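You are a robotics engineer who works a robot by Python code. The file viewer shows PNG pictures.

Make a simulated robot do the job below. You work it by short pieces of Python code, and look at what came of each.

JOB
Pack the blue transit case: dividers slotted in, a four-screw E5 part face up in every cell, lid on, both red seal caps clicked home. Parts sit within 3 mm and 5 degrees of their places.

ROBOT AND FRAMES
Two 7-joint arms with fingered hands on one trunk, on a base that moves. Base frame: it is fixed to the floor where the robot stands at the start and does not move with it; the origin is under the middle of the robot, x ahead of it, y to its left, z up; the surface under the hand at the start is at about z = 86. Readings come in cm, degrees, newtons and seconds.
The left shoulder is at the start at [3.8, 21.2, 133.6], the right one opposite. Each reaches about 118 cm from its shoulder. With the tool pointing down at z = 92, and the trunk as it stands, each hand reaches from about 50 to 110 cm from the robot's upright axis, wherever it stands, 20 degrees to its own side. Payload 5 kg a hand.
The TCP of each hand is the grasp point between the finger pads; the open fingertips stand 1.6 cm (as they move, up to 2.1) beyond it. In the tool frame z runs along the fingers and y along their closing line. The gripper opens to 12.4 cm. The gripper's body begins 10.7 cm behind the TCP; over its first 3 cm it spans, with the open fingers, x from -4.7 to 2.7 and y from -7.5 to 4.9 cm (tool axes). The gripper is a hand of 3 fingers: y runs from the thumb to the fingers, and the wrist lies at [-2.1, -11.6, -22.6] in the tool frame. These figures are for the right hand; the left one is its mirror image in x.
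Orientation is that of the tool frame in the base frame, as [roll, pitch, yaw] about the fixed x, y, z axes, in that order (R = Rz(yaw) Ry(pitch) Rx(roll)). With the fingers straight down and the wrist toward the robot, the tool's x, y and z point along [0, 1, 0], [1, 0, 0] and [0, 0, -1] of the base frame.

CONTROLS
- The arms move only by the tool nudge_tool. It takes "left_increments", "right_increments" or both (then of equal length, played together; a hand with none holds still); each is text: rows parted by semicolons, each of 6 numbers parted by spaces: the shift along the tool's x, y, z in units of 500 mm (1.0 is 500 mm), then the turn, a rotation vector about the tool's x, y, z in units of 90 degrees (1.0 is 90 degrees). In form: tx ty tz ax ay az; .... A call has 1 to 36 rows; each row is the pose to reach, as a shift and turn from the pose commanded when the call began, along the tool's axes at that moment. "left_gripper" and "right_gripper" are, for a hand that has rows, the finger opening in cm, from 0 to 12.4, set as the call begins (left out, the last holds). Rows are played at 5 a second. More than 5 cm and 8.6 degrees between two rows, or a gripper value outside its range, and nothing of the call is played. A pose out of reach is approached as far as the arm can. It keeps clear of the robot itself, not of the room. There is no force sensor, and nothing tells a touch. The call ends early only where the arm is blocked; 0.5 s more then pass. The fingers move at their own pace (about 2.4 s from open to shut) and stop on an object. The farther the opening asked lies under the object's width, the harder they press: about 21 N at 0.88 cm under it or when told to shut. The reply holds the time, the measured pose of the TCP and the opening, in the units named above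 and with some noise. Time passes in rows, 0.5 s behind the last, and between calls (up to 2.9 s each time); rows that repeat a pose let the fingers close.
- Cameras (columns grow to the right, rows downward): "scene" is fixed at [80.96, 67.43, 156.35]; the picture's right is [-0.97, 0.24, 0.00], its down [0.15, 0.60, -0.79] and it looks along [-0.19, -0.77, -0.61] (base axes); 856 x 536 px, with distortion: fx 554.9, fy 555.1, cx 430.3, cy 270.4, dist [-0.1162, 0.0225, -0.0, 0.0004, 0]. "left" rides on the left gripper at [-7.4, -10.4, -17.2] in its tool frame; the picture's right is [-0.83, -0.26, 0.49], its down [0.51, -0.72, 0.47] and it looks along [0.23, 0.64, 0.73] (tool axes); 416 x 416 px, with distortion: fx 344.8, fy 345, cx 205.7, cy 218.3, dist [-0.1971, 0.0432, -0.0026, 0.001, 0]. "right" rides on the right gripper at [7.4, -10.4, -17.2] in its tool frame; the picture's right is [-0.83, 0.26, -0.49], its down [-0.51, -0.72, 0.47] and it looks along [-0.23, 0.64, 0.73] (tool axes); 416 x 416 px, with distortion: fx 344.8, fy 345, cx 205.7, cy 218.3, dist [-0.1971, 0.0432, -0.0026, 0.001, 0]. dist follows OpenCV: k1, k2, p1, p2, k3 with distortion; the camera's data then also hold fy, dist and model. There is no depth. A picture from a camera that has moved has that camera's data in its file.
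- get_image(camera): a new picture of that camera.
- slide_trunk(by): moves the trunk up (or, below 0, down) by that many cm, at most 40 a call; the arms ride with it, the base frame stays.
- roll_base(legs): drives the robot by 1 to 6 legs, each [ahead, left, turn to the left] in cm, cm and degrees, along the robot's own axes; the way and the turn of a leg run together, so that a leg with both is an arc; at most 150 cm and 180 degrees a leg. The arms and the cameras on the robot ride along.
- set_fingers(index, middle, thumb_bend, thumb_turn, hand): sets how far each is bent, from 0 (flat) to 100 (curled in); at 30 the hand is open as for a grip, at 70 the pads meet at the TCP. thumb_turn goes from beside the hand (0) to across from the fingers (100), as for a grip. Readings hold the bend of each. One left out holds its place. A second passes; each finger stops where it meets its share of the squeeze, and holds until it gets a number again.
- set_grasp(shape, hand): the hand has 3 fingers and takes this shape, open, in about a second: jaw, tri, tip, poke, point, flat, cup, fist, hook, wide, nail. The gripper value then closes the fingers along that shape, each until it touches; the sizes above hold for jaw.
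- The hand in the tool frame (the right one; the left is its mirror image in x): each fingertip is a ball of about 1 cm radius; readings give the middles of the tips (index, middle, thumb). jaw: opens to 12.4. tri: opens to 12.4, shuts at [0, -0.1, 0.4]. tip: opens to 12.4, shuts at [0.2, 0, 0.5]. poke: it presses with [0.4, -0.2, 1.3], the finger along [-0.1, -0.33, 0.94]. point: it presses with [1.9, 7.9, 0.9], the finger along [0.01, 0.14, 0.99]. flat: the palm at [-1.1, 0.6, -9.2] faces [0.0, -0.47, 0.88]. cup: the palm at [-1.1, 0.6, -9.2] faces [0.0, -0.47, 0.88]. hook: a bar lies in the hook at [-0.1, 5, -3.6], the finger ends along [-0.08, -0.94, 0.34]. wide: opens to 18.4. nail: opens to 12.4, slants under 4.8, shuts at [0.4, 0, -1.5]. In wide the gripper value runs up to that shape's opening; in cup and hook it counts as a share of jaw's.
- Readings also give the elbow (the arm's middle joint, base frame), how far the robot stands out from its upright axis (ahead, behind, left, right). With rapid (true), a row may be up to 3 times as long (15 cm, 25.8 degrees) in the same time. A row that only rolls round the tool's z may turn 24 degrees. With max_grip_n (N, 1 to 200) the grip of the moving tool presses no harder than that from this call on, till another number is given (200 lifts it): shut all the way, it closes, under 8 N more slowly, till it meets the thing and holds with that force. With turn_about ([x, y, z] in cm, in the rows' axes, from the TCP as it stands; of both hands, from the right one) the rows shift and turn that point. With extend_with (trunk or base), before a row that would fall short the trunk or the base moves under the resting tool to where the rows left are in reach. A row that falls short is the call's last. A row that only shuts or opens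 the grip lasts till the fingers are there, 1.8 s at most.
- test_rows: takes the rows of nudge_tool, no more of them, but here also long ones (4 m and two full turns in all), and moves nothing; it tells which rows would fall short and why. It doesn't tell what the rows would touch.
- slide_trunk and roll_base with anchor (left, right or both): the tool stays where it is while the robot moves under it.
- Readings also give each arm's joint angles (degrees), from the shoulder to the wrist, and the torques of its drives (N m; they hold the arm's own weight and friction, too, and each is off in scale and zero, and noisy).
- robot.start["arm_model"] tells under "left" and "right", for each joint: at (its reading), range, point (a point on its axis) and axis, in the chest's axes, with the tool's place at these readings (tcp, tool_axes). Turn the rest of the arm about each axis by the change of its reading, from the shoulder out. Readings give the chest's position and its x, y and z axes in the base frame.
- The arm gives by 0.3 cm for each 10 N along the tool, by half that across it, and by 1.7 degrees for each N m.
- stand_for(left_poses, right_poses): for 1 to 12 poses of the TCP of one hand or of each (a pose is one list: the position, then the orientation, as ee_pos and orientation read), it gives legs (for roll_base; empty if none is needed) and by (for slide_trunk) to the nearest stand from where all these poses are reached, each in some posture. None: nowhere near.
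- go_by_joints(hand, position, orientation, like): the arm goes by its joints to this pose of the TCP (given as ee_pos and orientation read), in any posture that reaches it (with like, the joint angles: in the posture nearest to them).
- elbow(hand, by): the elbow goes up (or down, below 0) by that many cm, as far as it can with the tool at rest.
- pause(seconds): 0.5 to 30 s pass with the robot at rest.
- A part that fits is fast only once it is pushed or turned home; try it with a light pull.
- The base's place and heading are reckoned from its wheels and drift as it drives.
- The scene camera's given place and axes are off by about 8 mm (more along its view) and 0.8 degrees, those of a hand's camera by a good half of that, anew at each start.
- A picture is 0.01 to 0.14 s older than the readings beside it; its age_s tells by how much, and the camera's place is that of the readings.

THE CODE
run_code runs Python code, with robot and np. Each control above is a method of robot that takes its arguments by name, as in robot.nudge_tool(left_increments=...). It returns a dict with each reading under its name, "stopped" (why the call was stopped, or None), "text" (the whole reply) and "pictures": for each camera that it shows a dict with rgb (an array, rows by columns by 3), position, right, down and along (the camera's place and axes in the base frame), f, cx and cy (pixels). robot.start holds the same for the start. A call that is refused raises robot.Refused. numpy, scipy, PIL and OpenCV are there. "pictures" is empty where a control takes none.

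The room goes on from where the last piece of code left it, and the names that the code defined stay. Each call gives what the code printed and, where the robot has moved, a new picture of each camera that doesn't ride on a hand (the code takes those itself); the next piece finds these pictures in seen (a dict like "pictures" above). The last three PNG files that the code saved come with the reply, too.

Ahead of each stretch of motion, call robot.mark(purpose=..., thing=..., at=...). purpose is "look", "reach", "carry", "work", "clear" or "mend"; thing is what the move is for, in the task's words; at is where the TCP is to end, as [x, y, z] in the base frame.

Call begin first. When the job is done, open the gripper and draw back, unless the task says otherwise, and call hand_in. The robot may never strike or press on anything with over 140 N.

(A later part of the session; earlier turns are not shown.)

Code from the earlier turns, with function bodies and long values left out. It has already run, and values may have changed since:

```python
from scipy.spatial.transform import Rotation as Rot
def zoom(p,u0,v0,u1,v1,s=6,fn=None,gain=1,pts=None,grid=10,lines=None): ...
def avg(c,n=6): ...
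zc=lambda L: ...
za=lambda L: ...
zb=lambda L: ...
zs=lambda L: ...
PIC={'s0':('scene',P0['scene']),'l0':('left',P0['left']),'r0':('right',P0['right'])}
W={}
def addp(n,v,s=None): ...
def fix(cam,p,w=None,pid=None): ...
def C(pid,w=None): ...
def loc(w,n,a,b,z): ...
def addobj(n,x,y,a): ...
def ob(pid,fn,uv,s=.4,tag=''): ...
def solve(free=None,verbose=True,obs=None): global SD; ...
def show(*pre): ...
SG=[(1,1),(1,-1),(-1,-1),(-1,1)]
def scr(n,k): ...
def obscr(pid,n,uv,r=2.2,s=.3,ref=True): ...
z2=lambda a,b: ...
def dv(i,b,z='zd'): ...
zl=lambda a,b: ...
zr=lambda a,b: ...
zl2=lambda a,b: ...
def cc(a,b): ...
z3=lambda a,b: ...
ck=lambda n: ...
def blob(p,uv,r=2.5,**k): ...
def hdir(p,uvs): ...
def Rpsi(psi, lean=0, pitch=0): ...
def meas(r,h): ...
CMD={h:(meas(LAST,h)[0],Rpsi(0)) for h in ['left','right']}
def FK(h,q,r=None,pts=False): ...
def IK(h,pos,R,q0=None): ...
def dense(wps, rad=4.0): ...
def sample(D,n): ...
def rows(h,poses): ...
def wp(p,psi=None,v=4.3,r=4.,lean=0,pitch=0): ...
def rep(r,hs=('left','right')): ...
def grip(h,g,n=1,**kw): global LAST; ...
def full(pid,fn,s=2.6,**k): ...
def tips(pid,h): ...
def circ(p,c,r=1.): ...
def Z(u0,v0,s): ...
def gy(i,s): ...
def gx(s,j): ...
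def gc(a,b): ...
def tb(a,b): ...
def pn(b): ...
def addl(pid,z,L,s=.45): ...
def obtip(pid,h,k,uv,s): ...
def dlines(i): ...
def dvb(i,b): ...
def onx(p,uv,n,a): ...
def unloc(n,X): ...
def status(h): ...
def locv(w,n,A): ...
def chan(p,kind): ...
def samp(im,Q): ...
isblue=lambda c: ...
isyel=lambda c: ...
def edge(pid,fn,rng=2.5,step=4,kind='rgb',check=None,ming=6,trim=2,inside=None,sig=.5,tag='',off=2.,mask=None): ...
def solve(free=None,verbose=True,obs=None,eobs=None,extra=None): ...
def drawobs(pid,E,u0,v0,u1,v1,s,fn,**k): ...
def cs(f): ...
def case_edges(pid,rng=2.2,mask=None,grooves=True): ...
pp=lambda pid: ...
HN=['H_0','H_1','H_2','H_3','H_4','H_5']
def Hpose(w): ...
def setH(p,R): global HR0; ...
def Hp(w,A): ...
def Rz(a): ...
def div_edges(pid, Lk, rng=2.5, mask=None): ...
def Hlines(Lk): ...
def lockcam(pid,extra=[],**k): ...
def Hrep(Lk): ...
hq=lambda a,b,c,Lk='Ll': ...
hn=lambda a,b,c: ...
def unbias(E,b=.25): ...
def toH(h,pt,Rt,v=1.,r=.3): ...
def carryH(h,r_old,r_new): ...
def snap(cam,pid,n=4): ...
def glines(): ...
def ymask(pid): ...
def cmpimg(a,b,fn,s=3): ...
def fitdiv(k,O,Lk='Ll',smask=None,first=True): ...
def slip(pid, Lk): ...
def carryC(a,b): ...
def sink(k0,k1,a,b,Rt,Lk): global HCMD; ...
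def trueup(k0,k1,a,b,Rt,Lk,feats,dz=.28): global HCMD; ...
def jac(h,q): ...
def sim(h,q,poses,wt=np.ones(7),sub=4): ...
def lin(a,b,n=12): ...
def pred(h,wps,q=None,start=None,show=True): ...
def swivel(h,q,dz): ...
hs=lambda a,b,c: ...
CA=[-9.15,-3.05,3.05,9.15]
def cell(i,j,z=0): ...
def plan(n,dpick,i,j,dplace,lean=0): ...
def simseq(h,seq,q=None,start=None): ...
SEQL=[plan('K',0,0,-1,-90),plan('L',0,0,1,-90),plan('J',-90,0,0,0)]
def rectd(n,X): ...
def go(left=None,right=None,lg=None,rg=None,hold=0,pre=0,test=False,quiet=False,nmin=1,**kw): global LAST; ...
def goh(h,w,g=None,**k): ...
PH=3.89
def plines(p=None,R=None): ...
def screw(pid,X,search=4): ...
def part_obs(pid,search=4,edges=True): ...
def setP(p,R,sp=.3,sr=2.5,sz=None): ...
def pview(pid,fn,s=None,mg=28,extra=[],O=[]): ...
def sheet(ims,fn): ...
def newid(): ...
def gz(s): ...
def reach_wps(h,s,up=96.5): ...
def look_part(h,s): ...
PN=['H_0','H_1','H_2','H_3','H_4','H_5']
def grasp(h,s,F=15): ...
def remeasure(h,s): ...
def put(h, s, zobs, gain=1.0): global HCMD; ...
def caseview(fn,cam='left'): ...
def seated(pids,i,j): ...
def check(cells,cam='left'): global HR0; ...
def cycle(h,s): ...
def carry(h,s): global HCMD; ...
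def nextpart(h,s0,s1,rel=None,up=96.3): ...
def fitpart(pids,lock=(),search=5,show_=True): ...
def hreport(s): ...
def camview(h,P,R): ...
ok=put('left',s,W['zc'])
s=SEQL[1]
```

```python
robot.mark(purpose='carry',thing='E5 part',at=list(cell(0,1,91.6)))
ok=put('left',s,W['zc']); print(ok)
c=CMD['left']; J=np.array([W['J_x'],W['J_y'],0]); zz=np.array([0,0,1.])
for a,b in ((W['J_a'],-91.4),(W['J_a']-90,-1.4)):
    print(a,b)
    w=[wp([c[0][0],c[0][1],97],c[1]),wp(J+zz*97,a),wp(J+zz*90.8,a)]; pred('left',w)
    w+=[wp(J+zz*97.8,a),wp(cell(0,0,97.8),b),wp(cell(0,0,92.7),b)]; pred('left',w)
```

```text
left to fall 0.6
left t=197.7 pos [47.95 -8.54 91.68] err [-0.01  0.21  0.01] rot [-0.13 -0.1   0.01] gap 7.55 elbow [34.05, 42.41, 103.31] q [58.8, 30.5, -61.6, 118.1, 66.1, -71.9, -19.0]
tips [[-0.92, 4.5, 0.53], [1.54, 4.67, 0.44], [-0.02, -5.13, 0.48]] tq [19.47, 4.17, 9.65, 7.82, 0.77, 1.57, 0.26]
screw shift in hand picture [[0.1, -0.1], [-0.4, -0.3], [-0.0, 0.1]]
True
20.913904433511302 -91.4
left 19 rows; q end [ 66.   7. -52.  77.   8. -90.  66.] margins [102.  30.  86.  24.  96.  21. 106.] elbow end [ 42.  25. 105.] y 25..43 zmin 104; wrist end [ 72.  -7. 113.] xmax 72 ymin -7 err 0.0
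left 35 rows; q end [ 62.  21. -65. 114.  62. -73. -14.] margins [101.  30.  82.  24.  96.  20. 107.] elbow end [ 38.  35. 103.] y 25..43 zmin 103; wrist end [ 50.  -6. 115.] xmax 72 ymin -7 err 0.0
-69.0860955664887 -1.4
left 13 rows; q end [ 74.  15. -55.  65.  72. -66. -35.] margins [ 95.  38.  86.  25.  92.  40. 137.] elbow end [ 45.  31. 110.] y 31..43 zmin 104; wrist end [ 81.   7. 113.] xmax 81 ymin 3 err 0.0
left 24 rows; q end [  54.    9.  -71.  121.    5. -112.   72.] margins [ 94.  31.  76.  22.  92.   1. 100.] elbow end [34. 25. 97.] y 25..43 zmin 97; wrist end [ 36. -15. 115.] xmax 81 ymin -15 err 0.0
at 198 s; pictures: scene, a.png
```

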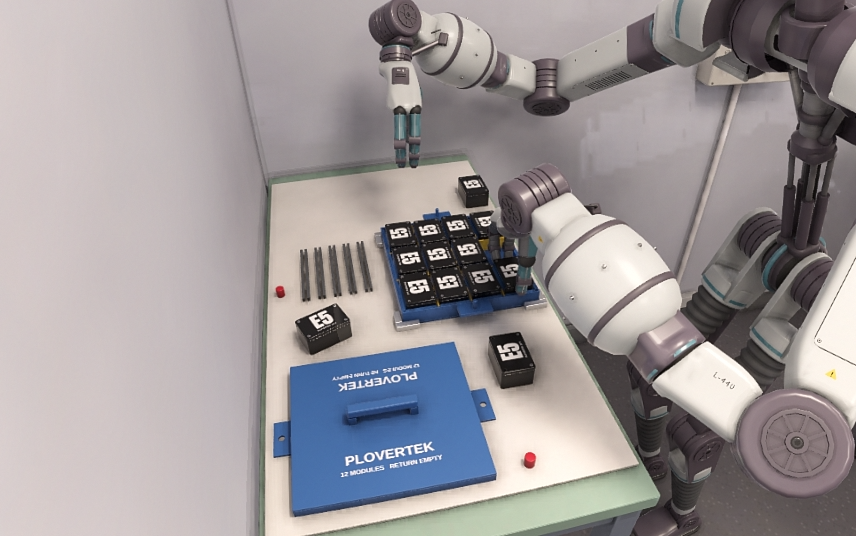

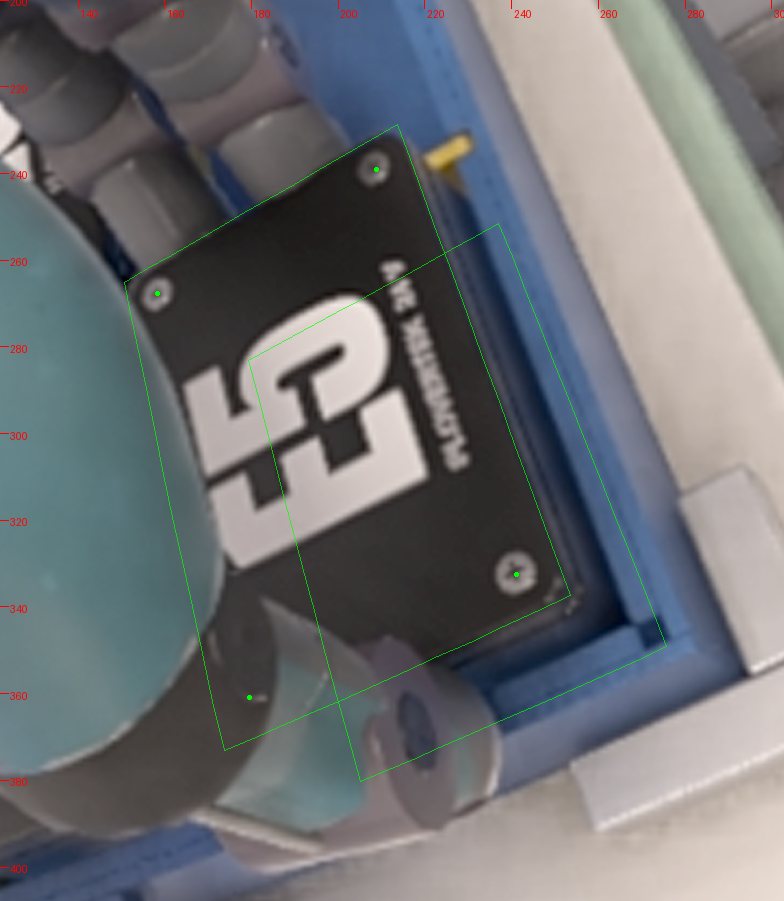

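```python
SEQL[2].update(psi=W['J_a'],psi2=W['case_a']-90,w=8.1); print(SEQL[2])
nextpart('left',SEQL[1],SEQL[2],up=97); check([(0,-1),(0,1)],'right')
```

```text
{'n': 'J', 'psi': 20.913904433511302, 'cell': (0, 0), 'psi2': -91.4004147223789, 'lean': 0, 'w': 8.1}
left 19 rows; q end [ 68.   7. -52.  79.  10. -93.  65.] margins [101.  30.  86.  24.  96.  20. 107.] elbow end [ 43.  25. 106.] y 25..43 zmin 104; wrist end [ 72.  -7. 117.] xmax 72 ymin -7 err 0.0
left t=203.1 pos [83.42 -4.61 94.44] err [-0.2   0.15  0.14] rot [ 0.13 -0.06 -0.01] gap 9.17 elbow [42.81, 24.92, 106.16] q [68.3, 7.9, -51.9, 79.2, 10.0, -93.5, 65.1]
[91.9, 26.0, 34.1, 65.6]
[('l165', 'sc0', [0.0, -0.2]), ('l165', 'sc1', [0.1, -0.2]), ('l165', 'sc2', [0.2, -0.2]), ('l165', 'e010[12]', [-0.1, 0.1]), ('l165', 'e110[15]', [0.2, 0.1])]
J seen at [83.24 -4.81 90.93] shift [-0.38 -0.05] turn -0.11
code7:12: RuntimeWarning: invalid value encountered in divide
  c=np.array([(ww*U).sum(),(ww*V).sum()])/ww.sum()
Traceback (most recent call last):
  File "code56", line 13, in seated
    for pid in pids: O+=part_obs(pid,3 if PIC[pid][0]!='scene' else 2,False)[0]
                        ~~~~~~~~^^^^^^^^^^^^^^^^^^^^^^^^^^^^^^^^^^^^^^^^^^^^
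  File "code53", line 43, in part_obs
    f=lambda w,a=a,b=b:Hp(w,[a*w['sa'],b*w['sb'],0]); uv=screw(pid,f(W),search)
                                                         ~~~~~^^^^^^^^^^^^^^^^^
  File "code53", line 36, in screw
    b=blob(p,c,r*1.1); an=np.linspace(0,2*np.pi,16,endpoint=False); ring=samp(p['rgb'].astype(float),b+1.45*r*np.c_[np.cos(an),np.sin(an)])
  File "code7", line 11, in blob
    m=np.hypot(U-c[0],V-c[1])<=r; ww=np.clip(t-0.3*t[m].max(),0,None)*m
                                                   ~~~~~~~~^^
ValueError: zero-size array to reduction operation maximum which has no identity
at 203 s; pictures: scene, b.png, a.png
```

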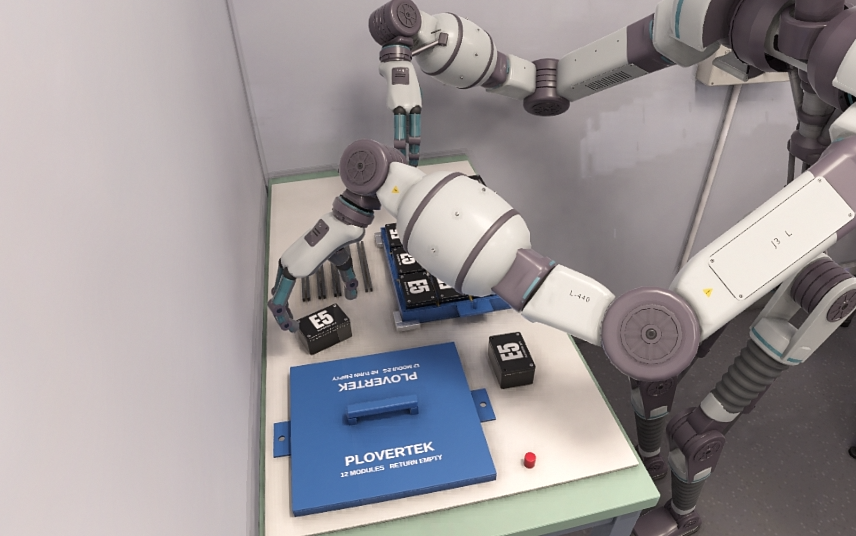

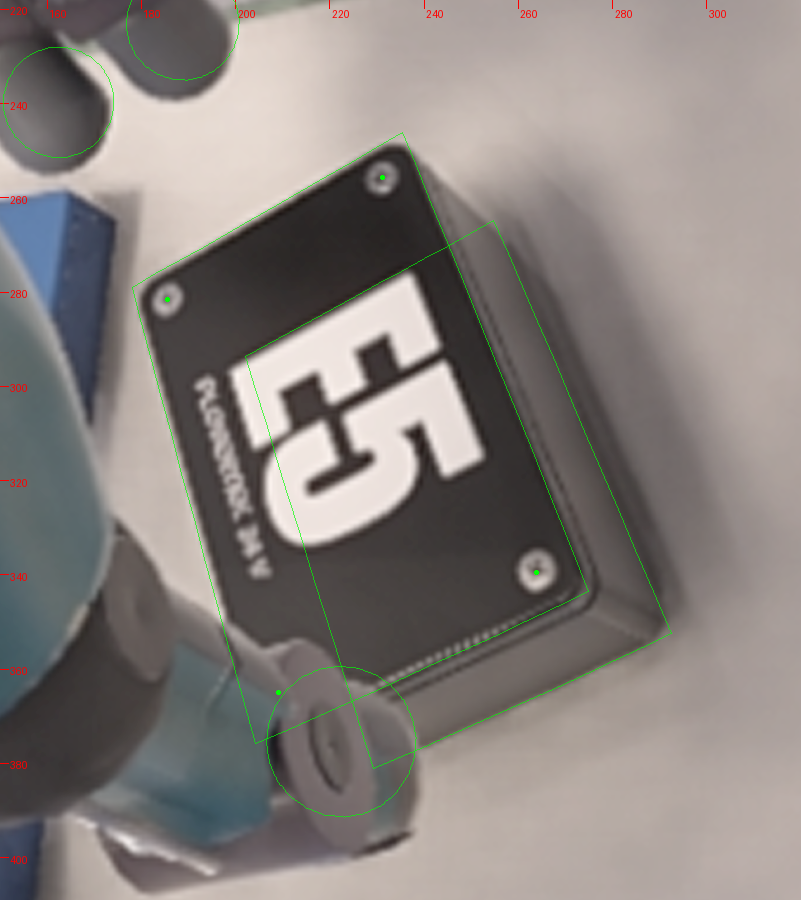

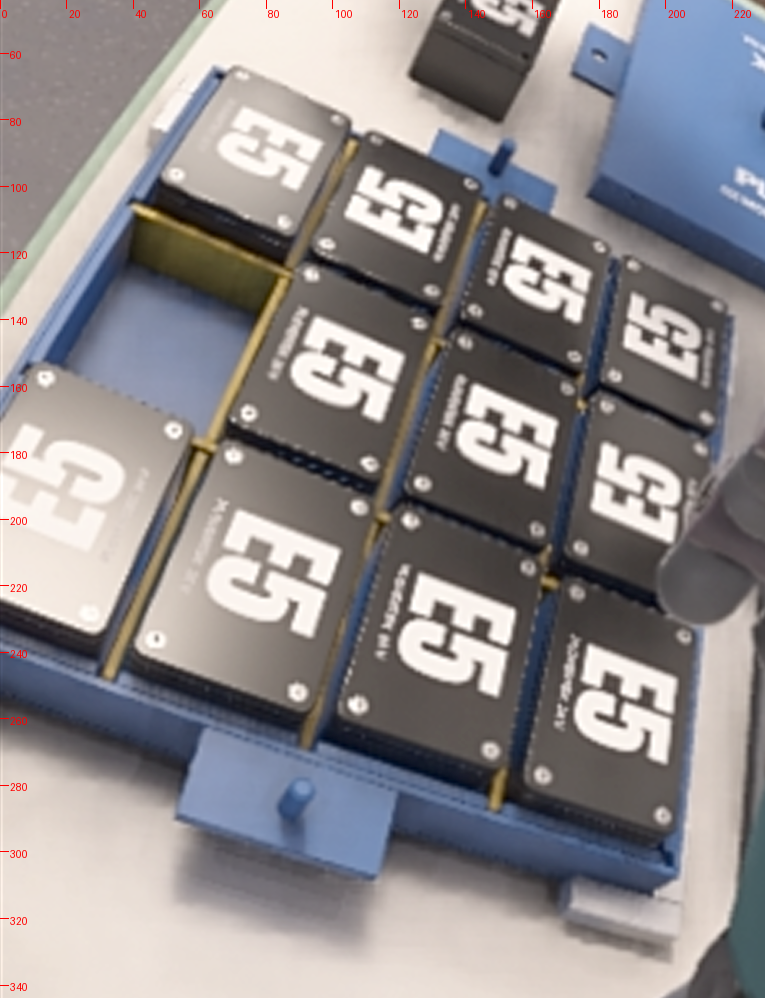

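```python
_screw0=screw
def screw(pid,P,search):
    try:
        with np.errstate(all='ignore'): u=_screw0(pid,P,search)
        return u if u is not None and np.all(np.isfinite(u)) else None
    except Exception: return None
s=SEQL[2]; look_part('left',s); cycle('left',s)
```

```text
[('l168', 'sc0', [0.0, -0.2]), ('l168', 'sc1', [0.1, -0.2]), ('l168', 'sc2', [0.2, -0.2]), ('l168', 'e010[12]', [-0.1, 0.1]), ('l168', 'e110[15]', [0.2, 0.1])]
J seen at [83.24 -4.81 90.93] shift [-0.38 -0.05] turn -0.1
left t=204.3 pos [83.28 -4.73 90.91] err [-0.15  0.05  0.11] rot [ 0.26 -0.12 -0.01] gap 9.17 elbow [41.93, 24.74, 104.72] q [66.3, 7.7, -52.5, 77.6, 8.5, -90.5, 65.8]
left t=205.4 pos [83.29 -4.74 90.9 ] err [-0.14  0.04  0.1 ] rot [ 0.04 -0.09 -0.21] gap 7.73 elbow [41.93, 24.74, 104.72] q [66.3, 7.7, -52.5, 77.6, 8.5, -90.5, 65.8]
tips [[-0.87, 4.78, 0.54], [1.56, 4.65, 0.45], [-0.02, -4.99, 0.37]] [45.0, 45.0, 45.0, 99.0]
[('l169', 'sc0', [0.1, -0.1]), ('l169', 'sc1', [-0.1, 0.1]), ('l169', 'sc2', [-0.0, -0.1])]
in grip: shift [-0.31 -0.1   0.  ] turn [0.08, -0.14, -0.31]
left 20 rows; q end [ 63.  20. -64. 115.  63. -75. -12.] margins [101.  31.  83.  28. 101.  20. 106.] elbow end [ 39.  34. 104.] y 25..36 zmin 104; wrist end [ 50.  -6. 118.] xmax 72 ymin -7 err 0.0
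left t=209.9 pos [ 47.33 -17.47  95.35] err [-0.16  0.07  0.06] rot [0.14 0.18 0.09] gap 7.6 elbow [38.98, 34.2, 103.66] q [63.7, 19.9, -64.4, 114.8, 62.9, -75.6, -11.6]
case edge points 54
[('l170', 'sc0', [0.3, -0.2]), ('l170', 'sc1', [-0.4, 0.2]), ('l170', 'sc2', [0.0, 0.1]), ('s170', 'sc3', [0.2, -0.0])]
bottom middle vs cell [-0.18 -0.03 91.61] rot err [ 0.52 -1.22  0.18] sd [0.03, 0.05, 0.08, 0.55, 0.88, 0.27]
[66.8, 26.0, 42.7, 65.6]
at 210 s; pictures: scene, a.png
```

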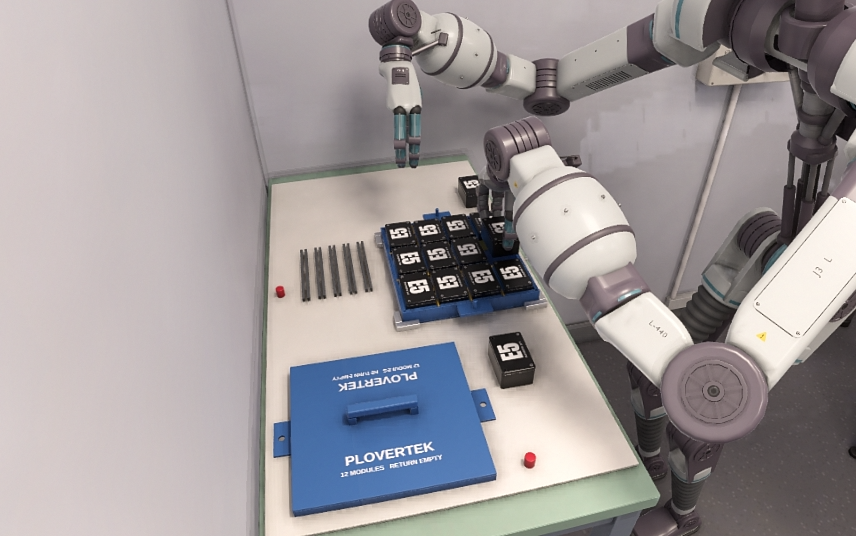

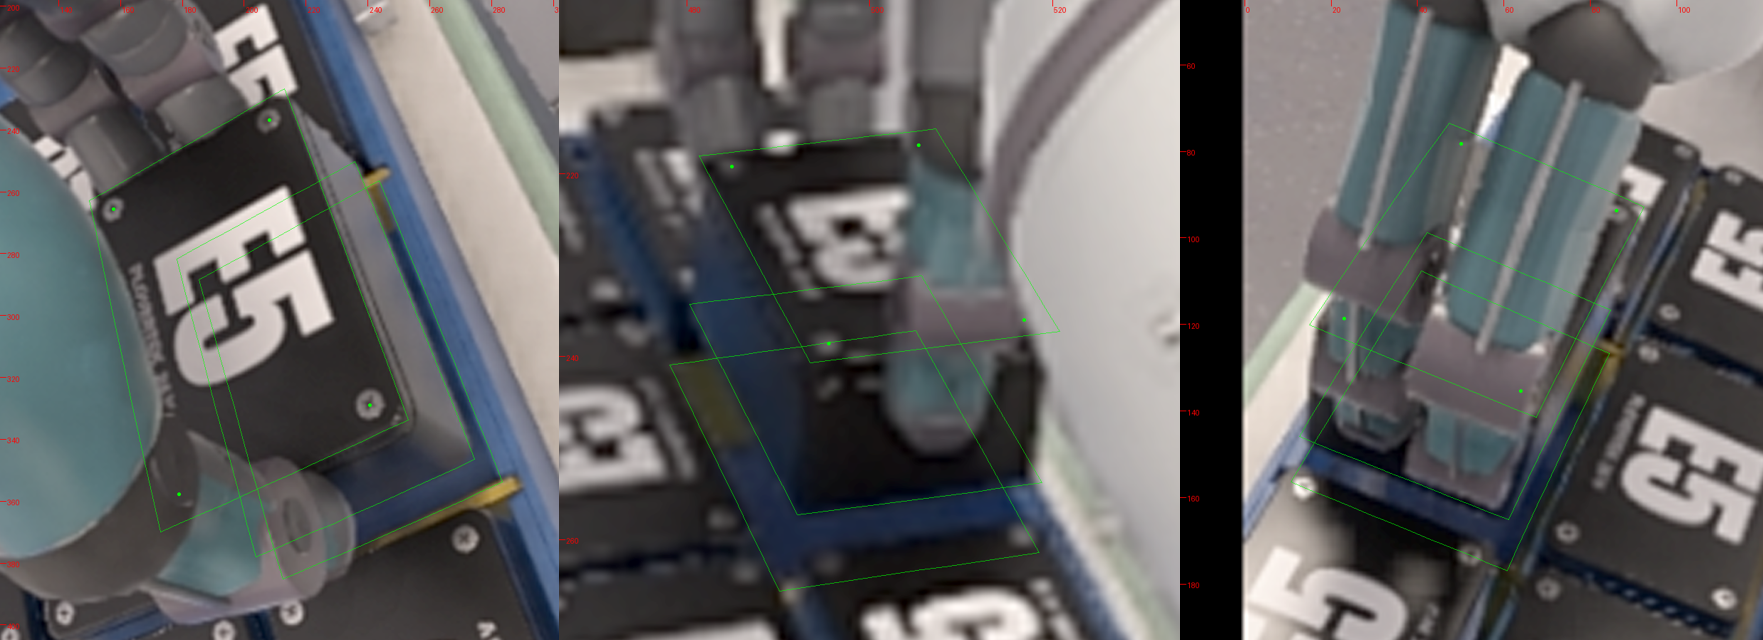

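```python
robot.mark(purpose='carry',thing='E5 part',at=list(cell(0,0,92.8)))
ok=put('left',s,91.35); print(ok)
i=newid(); sL='s'+i; rL='r'+i; snap('scene',sL); snap('right',rL); lockcam(rL,grooves=False); print(sL,rL)
zoom(C(sL),260,325,560,525,4,'b.png'); zoom(C(rL),150,20,320,160,7,'c.png')
print(list(PIC))
```

```text
left to fall 1.75
left t=211.2 pos [ 47.67 -17.55  93.19] err [-0.05 -0.05  0.36] rot [-0.79 -0.1  -0.32] gap 7.48 elbow [38.03, 34.75, 102.63] q [62.0, 20.4, -64.8, 113.2, 62.9, -73.1, -14.3]
tips [[-0.92, 4.64, 0.48], [1.73, 4.69, 0.49], [0.01, -4.84, 0.27]] tq [18.77, 0.12, 8.39, 6.91, 0.12, 0.86, 0.3]
screw shift in hand picture [[3.4, 1.0], [2.7, 1.7], [0.3, -0.5]]
False
s172 r172
['s0', 'l0', 'r0', 'l1', 'r1', 's1', 'r2', 'l2', 's2', 'r3', 's3', 'l3', 'r4', 'l4', 's4', 'r5', 'l5', 's5', 'r6', 'l6', 'r7', 'l7', 's7', 'r8', 'r9', 'l9', 's9', 'r10', 'l10', 's10', 'r11', 'l11', 'r12', 'r13', 'l13', 's13', 'r14', 'l14', 's14', 'r15', 'l15', 'r16', 'r17', 'l17', 's17', 'r18', 'l18', 's18', 'r19', 'l19', 's19', 'r20', 'l20', 'r21', 'r22', 'l22', 's22', 'r23', 'l23', 's23', 'r24', 'l24', 'r25', 'r101', 'l30', 'r102', 'r103', 'l103', 's103', 'r104', 'r105', 'l106', 's30', 'r107', 'r108', 'l108', 's108', 'r109', 'r110', 'l111', 's112', 'r113', 'r114', 'l114', 's114', 'r115', 'r116', 'l117', 's118', 'r119', 'r120', 'l120', 's120', 'r121', 'r122', 'l123', 's124', 'r125', 'r126', 'l126', 's126', 'r127', 'r128', 'l129', 's130', 'r131', 'r132', 'l132', 's132', 'r133', 'r134', 'l135', 's136', 'r137', 'r138', 'l138', 's138', 'r139', 'r140', 'l141', 's142', 'r143', 'r144', 'l144', 's144', 'r145', 'r146', 'l147', 's148', 'r149', 'r150', 'l150', 's150', 'r151', 'l152', 's153', 'r154', 'l155', 'l156', 'l157', 'r157', 's157', 'l158', 'l159', 'r160', 's161', 'l162', 'l163',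 'r163', 's163', 'l164', 'l165', 'r166', 's167', 'l168', 'l169', 'l170', 'r170', 's170', 'l171', 's172', 'r172']
at 211 s; pictures: scene, a.png, b.png, c.png
```

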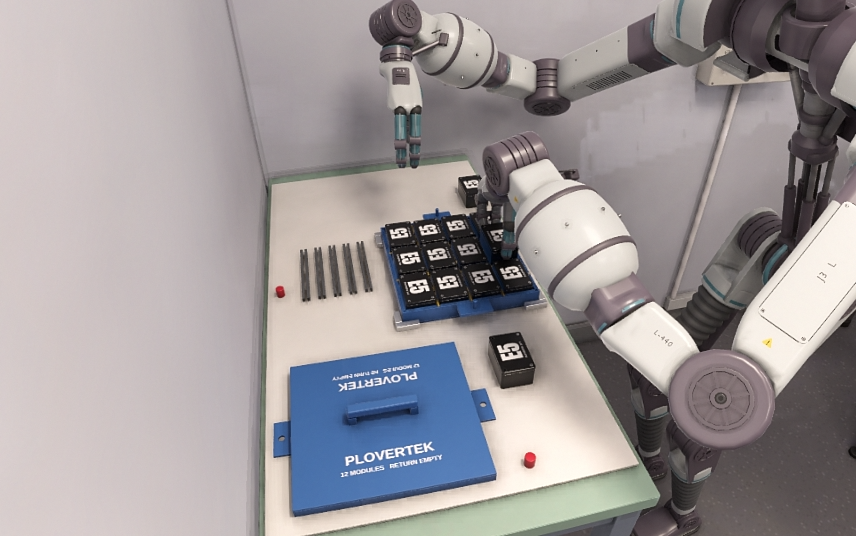

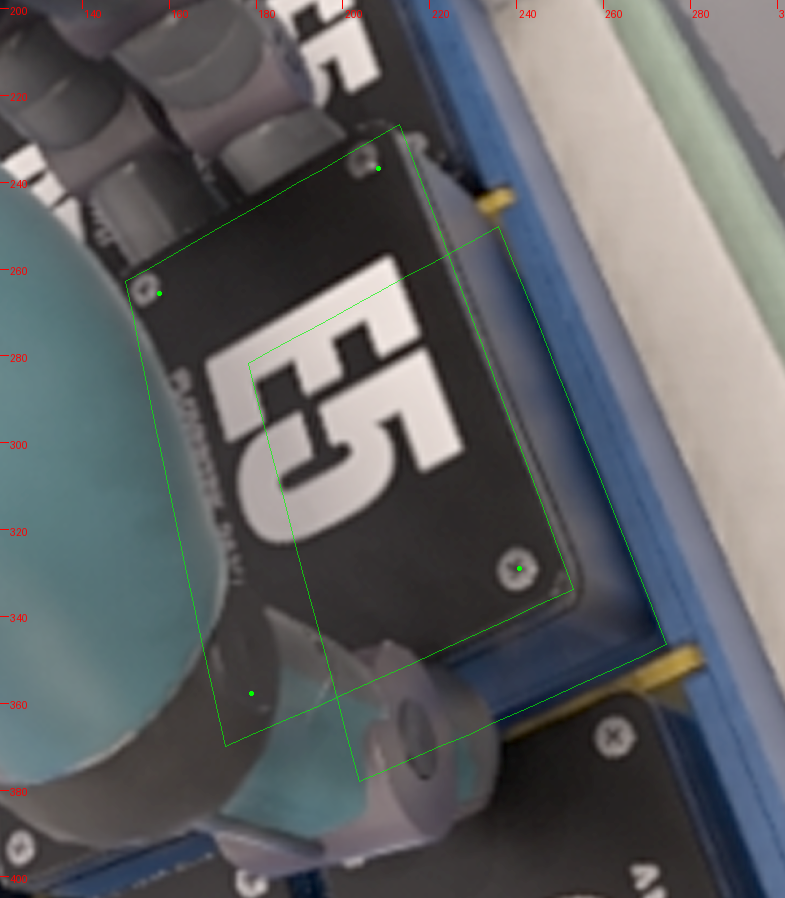

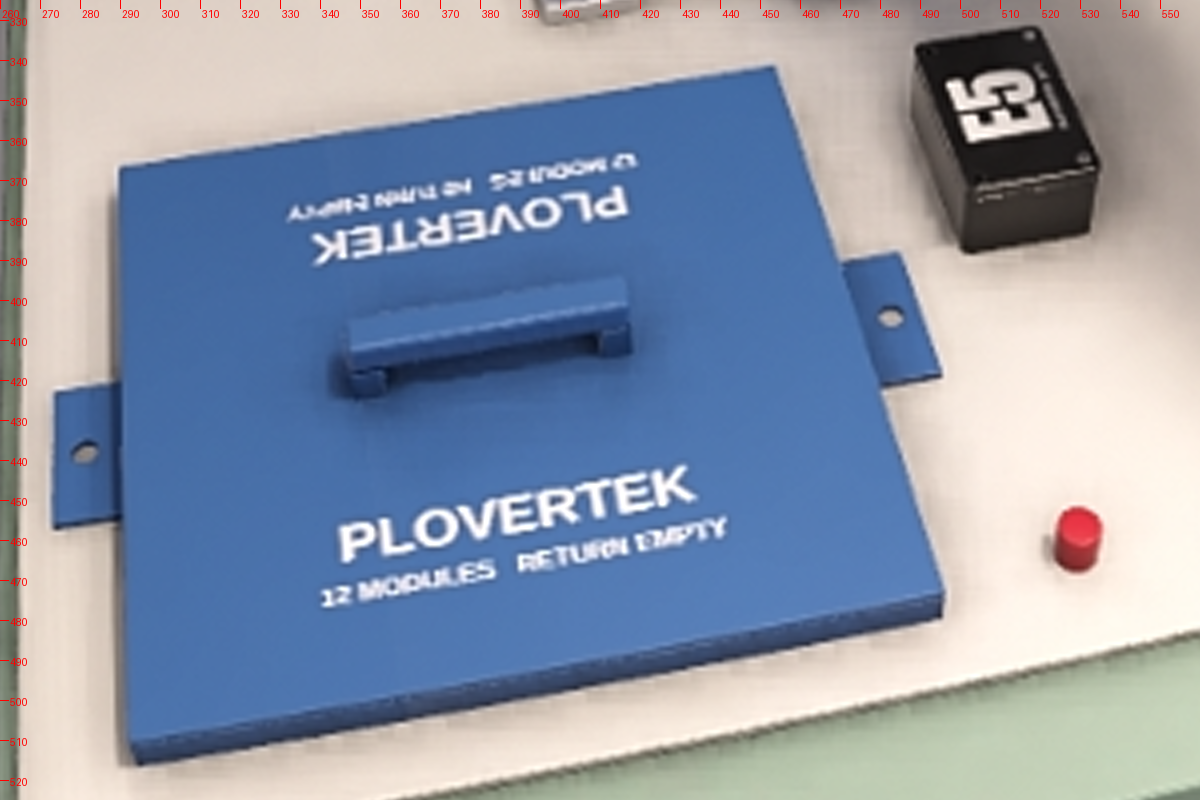

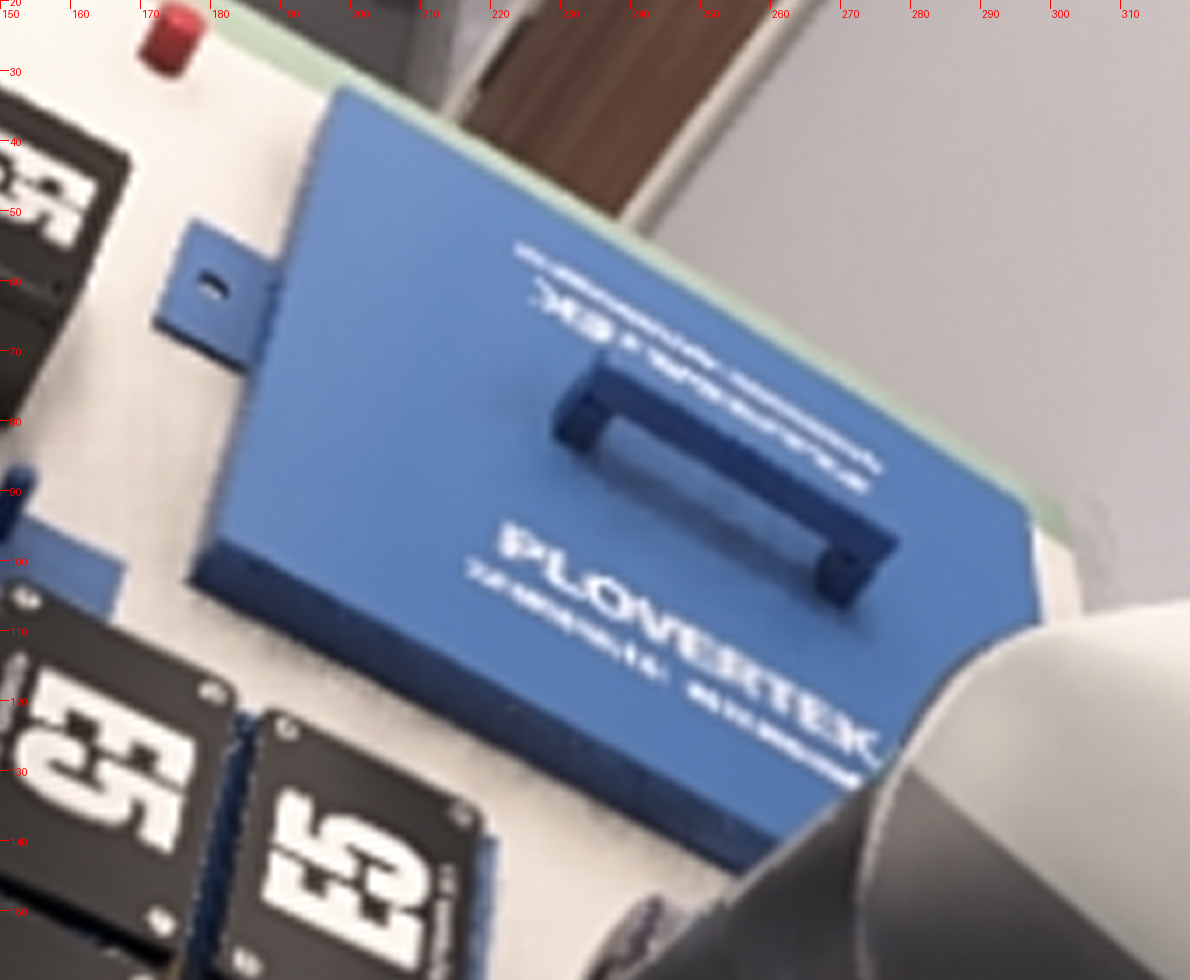

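```python
print(Hpose(W)[0])
remeasure('left',s); print(Hpose(W)[0]); print(unloc('case',Hp(W,[4,2.67,-PH])),unloc('case',Hp(W,[4,-2.67,-PH])),unloc('case',Hp(W,[-4,2.67,-PH])),unloc('case',Hp(W,[-4,-2.67,-PH])))
k=s['k0']; zoom(C('r'+k[1:]),0,90,110,200,8,'b.png',gain=1.5)
```

```text
[ 47.59851425 -17.25839496  93.29424158]
case edge points 39
[('r173', 'sc1', [-0.2, 0.2]), ('r173', 'sc2', [0.1, -0.2]), ('l173', 'e1-1-4[4]', [0.0, 0.1])]
bottom middle vs cell [ 0.46 -0.68 87.32] rot err [-9.52 -0.5  -1.79] sd [0.05, 0.16, 0.14, 0.77, 1.25, 0.43]
[ 47.94140795 -17.26115948  91.15830188]
[-6.15 -4.7  88.02] [-11.49  -4.54  87.94] [-5.89  3.19 86.7 ] [-11.23   3.35  86.62]
at 211 s; pictures: a.png, b.png
```

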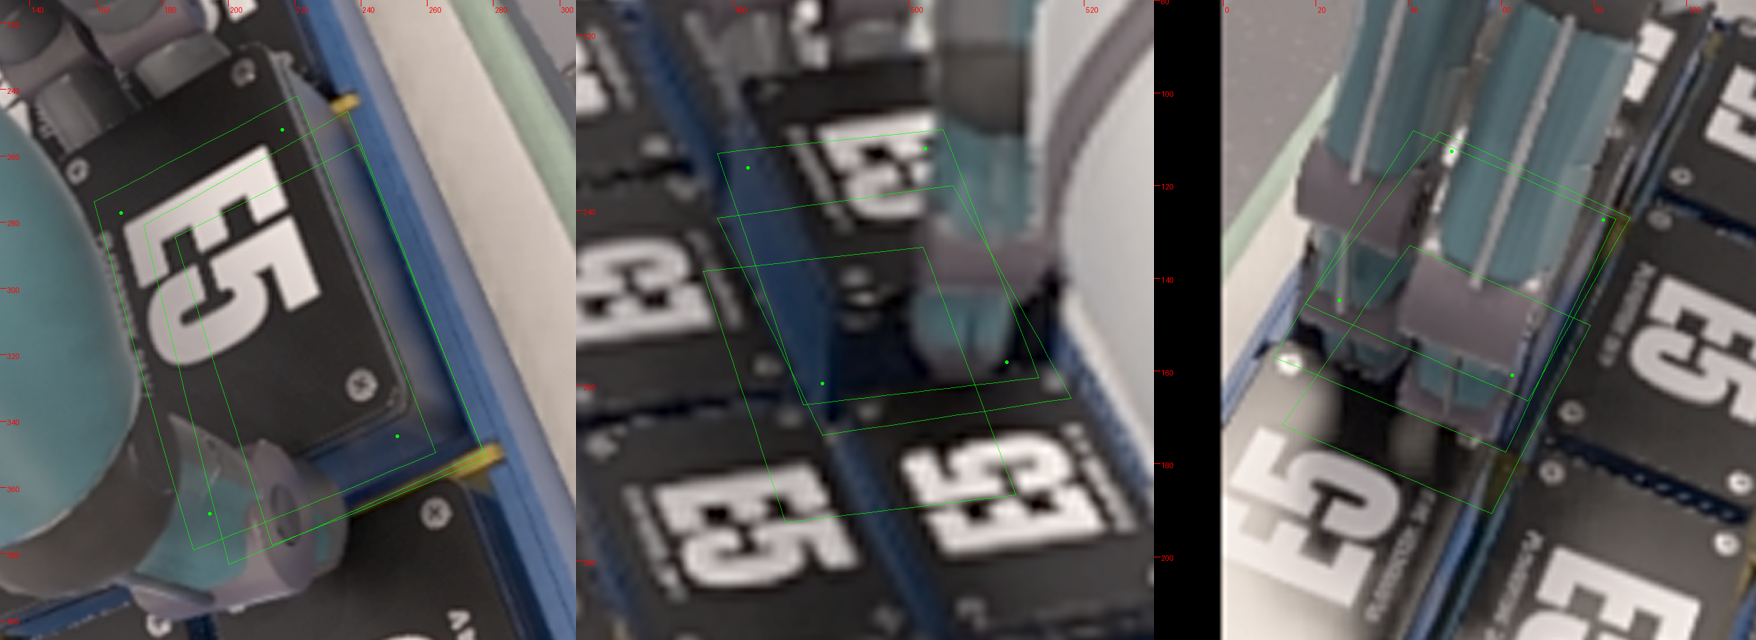

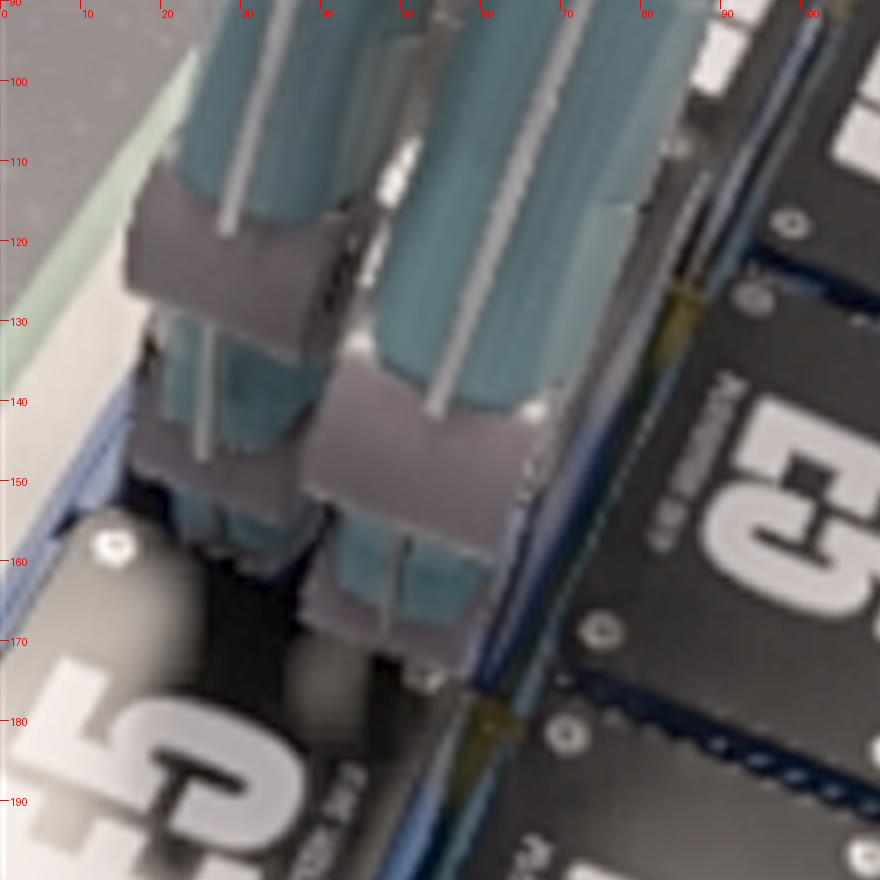

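```python
setP([47.65,-17.3,93.45],s['Rt'],.4,4.)
O,E=part_obs('l173',6,False); print(len(O))
O2,_=part_obs('r173',3,False); O3,_=part_obs('s173',2,False); print([(o[0],o[4],o[2].round(1)) for o in O+O2+O3])
O=O+[o for o in O2 if o[4]=='sc2' or o[4]=='sc3']+[o for o in O3 if o[4]=='sc3']
rr=solve(HN,obs=O,eobs=[]); hreport(s); print(Hpose(W)[0],[round(float(SD[n]),2) for n in PN])
for a,b in SG: print((unloc('case',Hp(W,[4*a,2.67*b,-PH]))-[CA[0],0,0]).round(2))
cl=[locv(W,'case',[[CA[0]+a*2.9,b_*4.25,89.9] for a,b_ in SG+SG[:1]])]
sheet([pview(q,None,extra=cl,mg=28 if q[0]!='s' else 14) for q in ('l173','s173','r173')],'a.png')
```

```text
3
[('l173', 'sc0', array([154.4, 264.5])), ('l173', 'sc1', array([205.5, 235.2])), ('l173', 'sc2', array([240.4, 329.6])), ('r173', 'sc3', array([ 85.2, 108.6])), ('s173', 'sc3', array([493.9, 247.7]))]
l173 0.13; r173 1.09; s173 0.12
worst [('r173', 'sc3', [-1.5, -0.1]), ('l173', 'sc1', [-0.1, 0.2]), ('l173', 'sc2', [-0.2, 0.1]), ('s173', 'sc3', [-0.2, 0.1]), ('l173', 'sc0', [0.0, -0.1])]
bottom middle vs cell [ 0.06 -0.28 89.73] rot err [-3.15 -1.06  0.25]
[ 47.50772615 -17.28712389  93.60947714] [0.02, 0.03, 0.05, 0.48, 0.9, 0.26]
[ 2.75 -4.26 90.  ]
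[-2.59 -4.29 89.89]
[-2.62  3.7  89.46]
[ 2.72  3.72 89.56]
at 211 s; pictures: a.png
```

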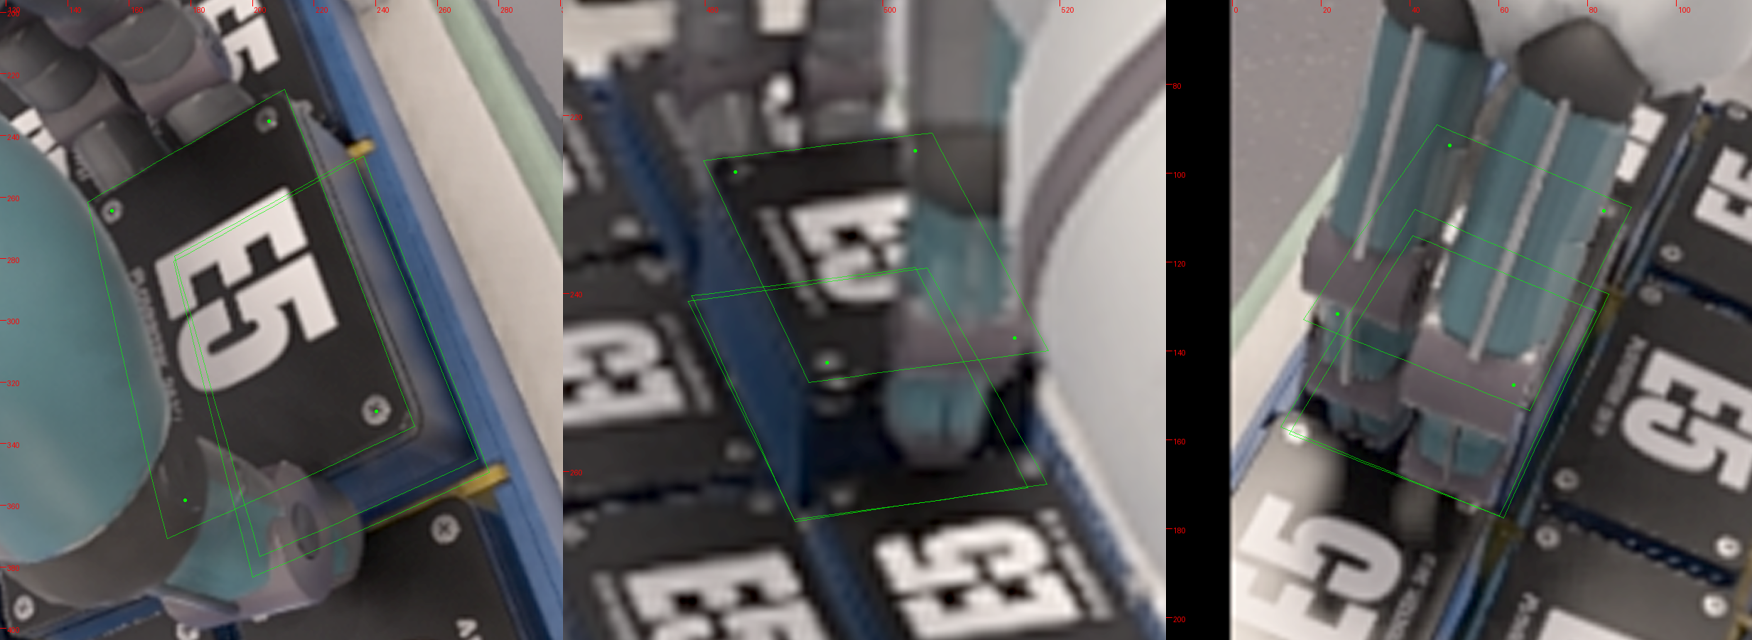

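```python
c=CMD['left']; P=c[0]+[-.04,.15,.55]
robot.mark(purpose='mend',thing='E5 part',at=list(P))
goh('left',[wp(P,c[1],v=.4)])
def fitJ():
    i=newid(); ks=['l'+i,'s'+i,'r'+i]
    for k,cam in zip(ks,('left','scene','right')): snap(cam,k)
    lockcam(ks[0],grooves=False); lockcam(ks[2],grooves=False); carryC(s['k0'],ks[0]); s['k0']=ks[0]
    p,R=Hpose(W); setP(p,R,.3,3.)
    O=part_obs(ks[0],6,False)[0]+[o for o in part_obs(ks[2],3,False)[0]+part_obs(ks[1],2,False)[0] if o[4]=='sc3']
    solve(HN,obs=O,eobs=[]); hreport(s)
    for a,b in SG: print((unloc('case',Hp(W,[4*a,2.67*b,-PH]))-[CA[0],0,0]).round(2))
    sheet([pview(q,None,extra=cl,mg=28 if q[0]!='s' else 14) for q in ks],'a.png')
s['k0']='l173'; fitJ()
```

```text
left t=212.0 pos [ 47.59 -17.3   93.4 ] err [-0.09  0.05  0.02] rot [-0.09  0.08 -0.13] gap 7.33 elbow [37.92, 34.87, 102.73] q [62.3, 20.5, -64.8, 113.5, 63.0, -73.8, -13.9]
l174 0.18; r174 0.85; s174 0.19
worst [('r174', 'sc3', [-1.2, -0.3]), ('l174', 'sc1', [-0.2, 0.2]), ('s174', 'sc3', [-0.2, 0.2]), ('l174', 'sc0', [0.1, -0.2]), ('l174', 'sc2', [-0.2, 0.1])]
bottom middle vs cell [ 0.08 -0.33 89.79] rot err [-3.84 -2.31 -0.06]
[ 2.74 -4.32 90.17]
[-2.59 -4.32 89.95]
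[-2.57  3.66 89.42]
[ 2.76  3.66 89.64]
at 212 s; pictures: scene, a.png
```

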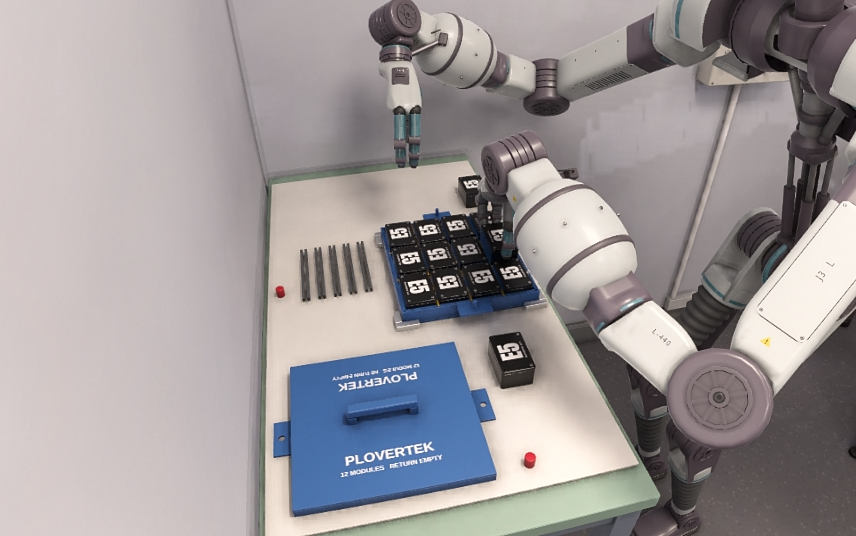

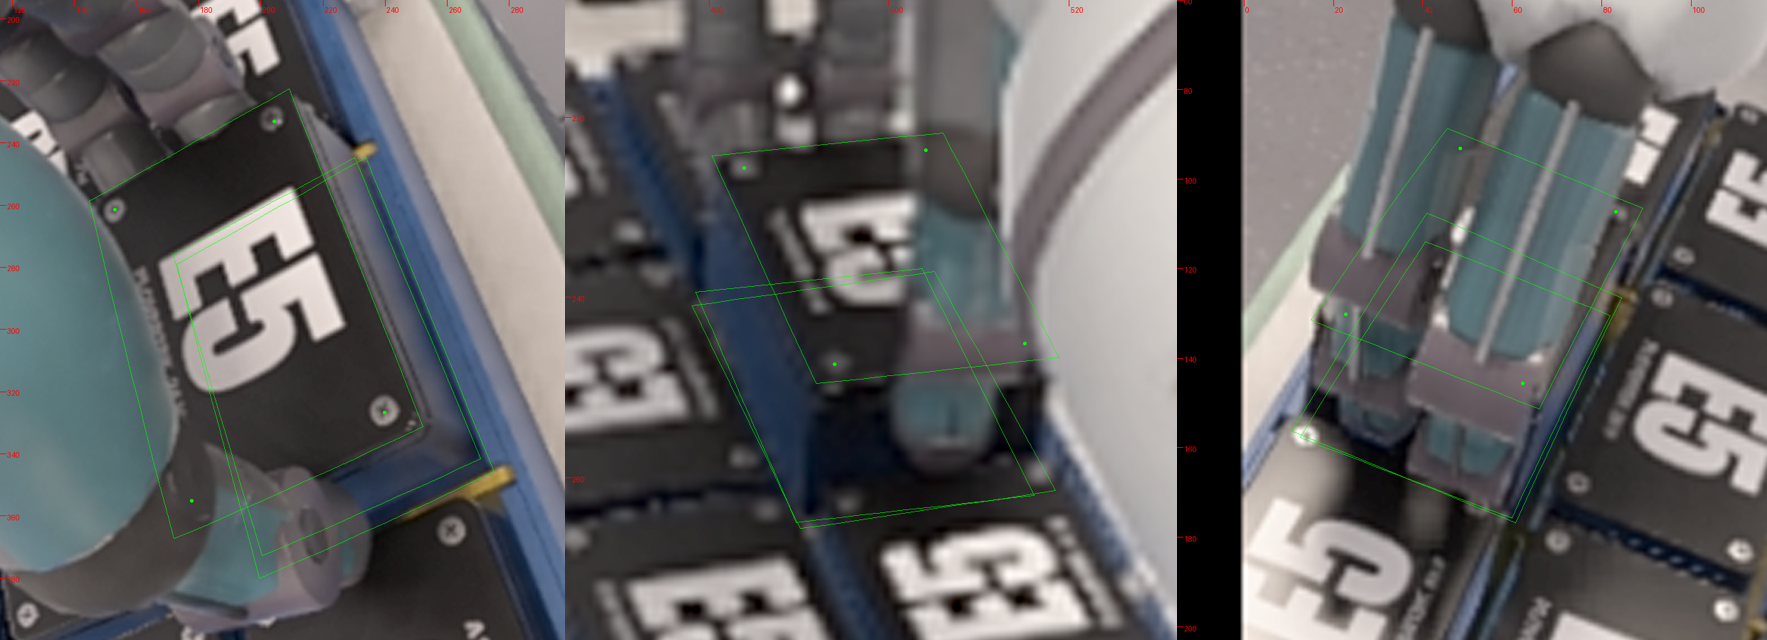

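```python
c=CMD['left']; P=c[0]+[-.03,.36,.05]
R2=Rot.from_rotvec(np.radians([1.5,0,0])).as_matrix()@c[1]; P2=P+[0,-.09,-.48]
robot.mark(purpose='mend',thing='E5 part',at=list(P2))
goh('left',[wp(P,c[1],v=.2,r=.02),wp(P2,R2,v=.25)]); status('left'); fitJ()
```

```text
left t=213.4 pos [ 47.73 -17.04  92.97] err [0.08 0.04 0.02] rot [-0.19  0.05 -0.34] gap 7.27 elbow [38.31, 35.01, 103.2] q [62.7, 20.4, -65.3, 113.3, 62.7, -74.7, -13.6]
tips [[-0.76, 4.65, 0.51], [1.53, 4.63, 0.49], [0.03, -4.81, 0.42]] tq [20.26, -1.33, 10.22, 7.97, 0.59, 1.65, 0.27]
l175 0.43; r175 0.46; s175 0.14
worst [('l175', 'sc1', [-0.6, 0.6]), ('r175', 'sc3', [-0.6, -0.2]), ('l175', 'sc0', [0.3, -0.6]), ('s175', 'sc3', [-0.2, 0.1]), ('l175', 'sc2', [-0.0, 0.1])]
bottom middle vs cell [ 0.04  0.07 89.5 ] rot err [-2.4  -1.99 -0.42]
[ 2.67 -3.94 89.76]
[-2.66 -3.9  89.57]
[-2.6   4.09 89.24]
[ 2.74  4.05 89.43]
at 213 s; pictures: scene, a.png
```

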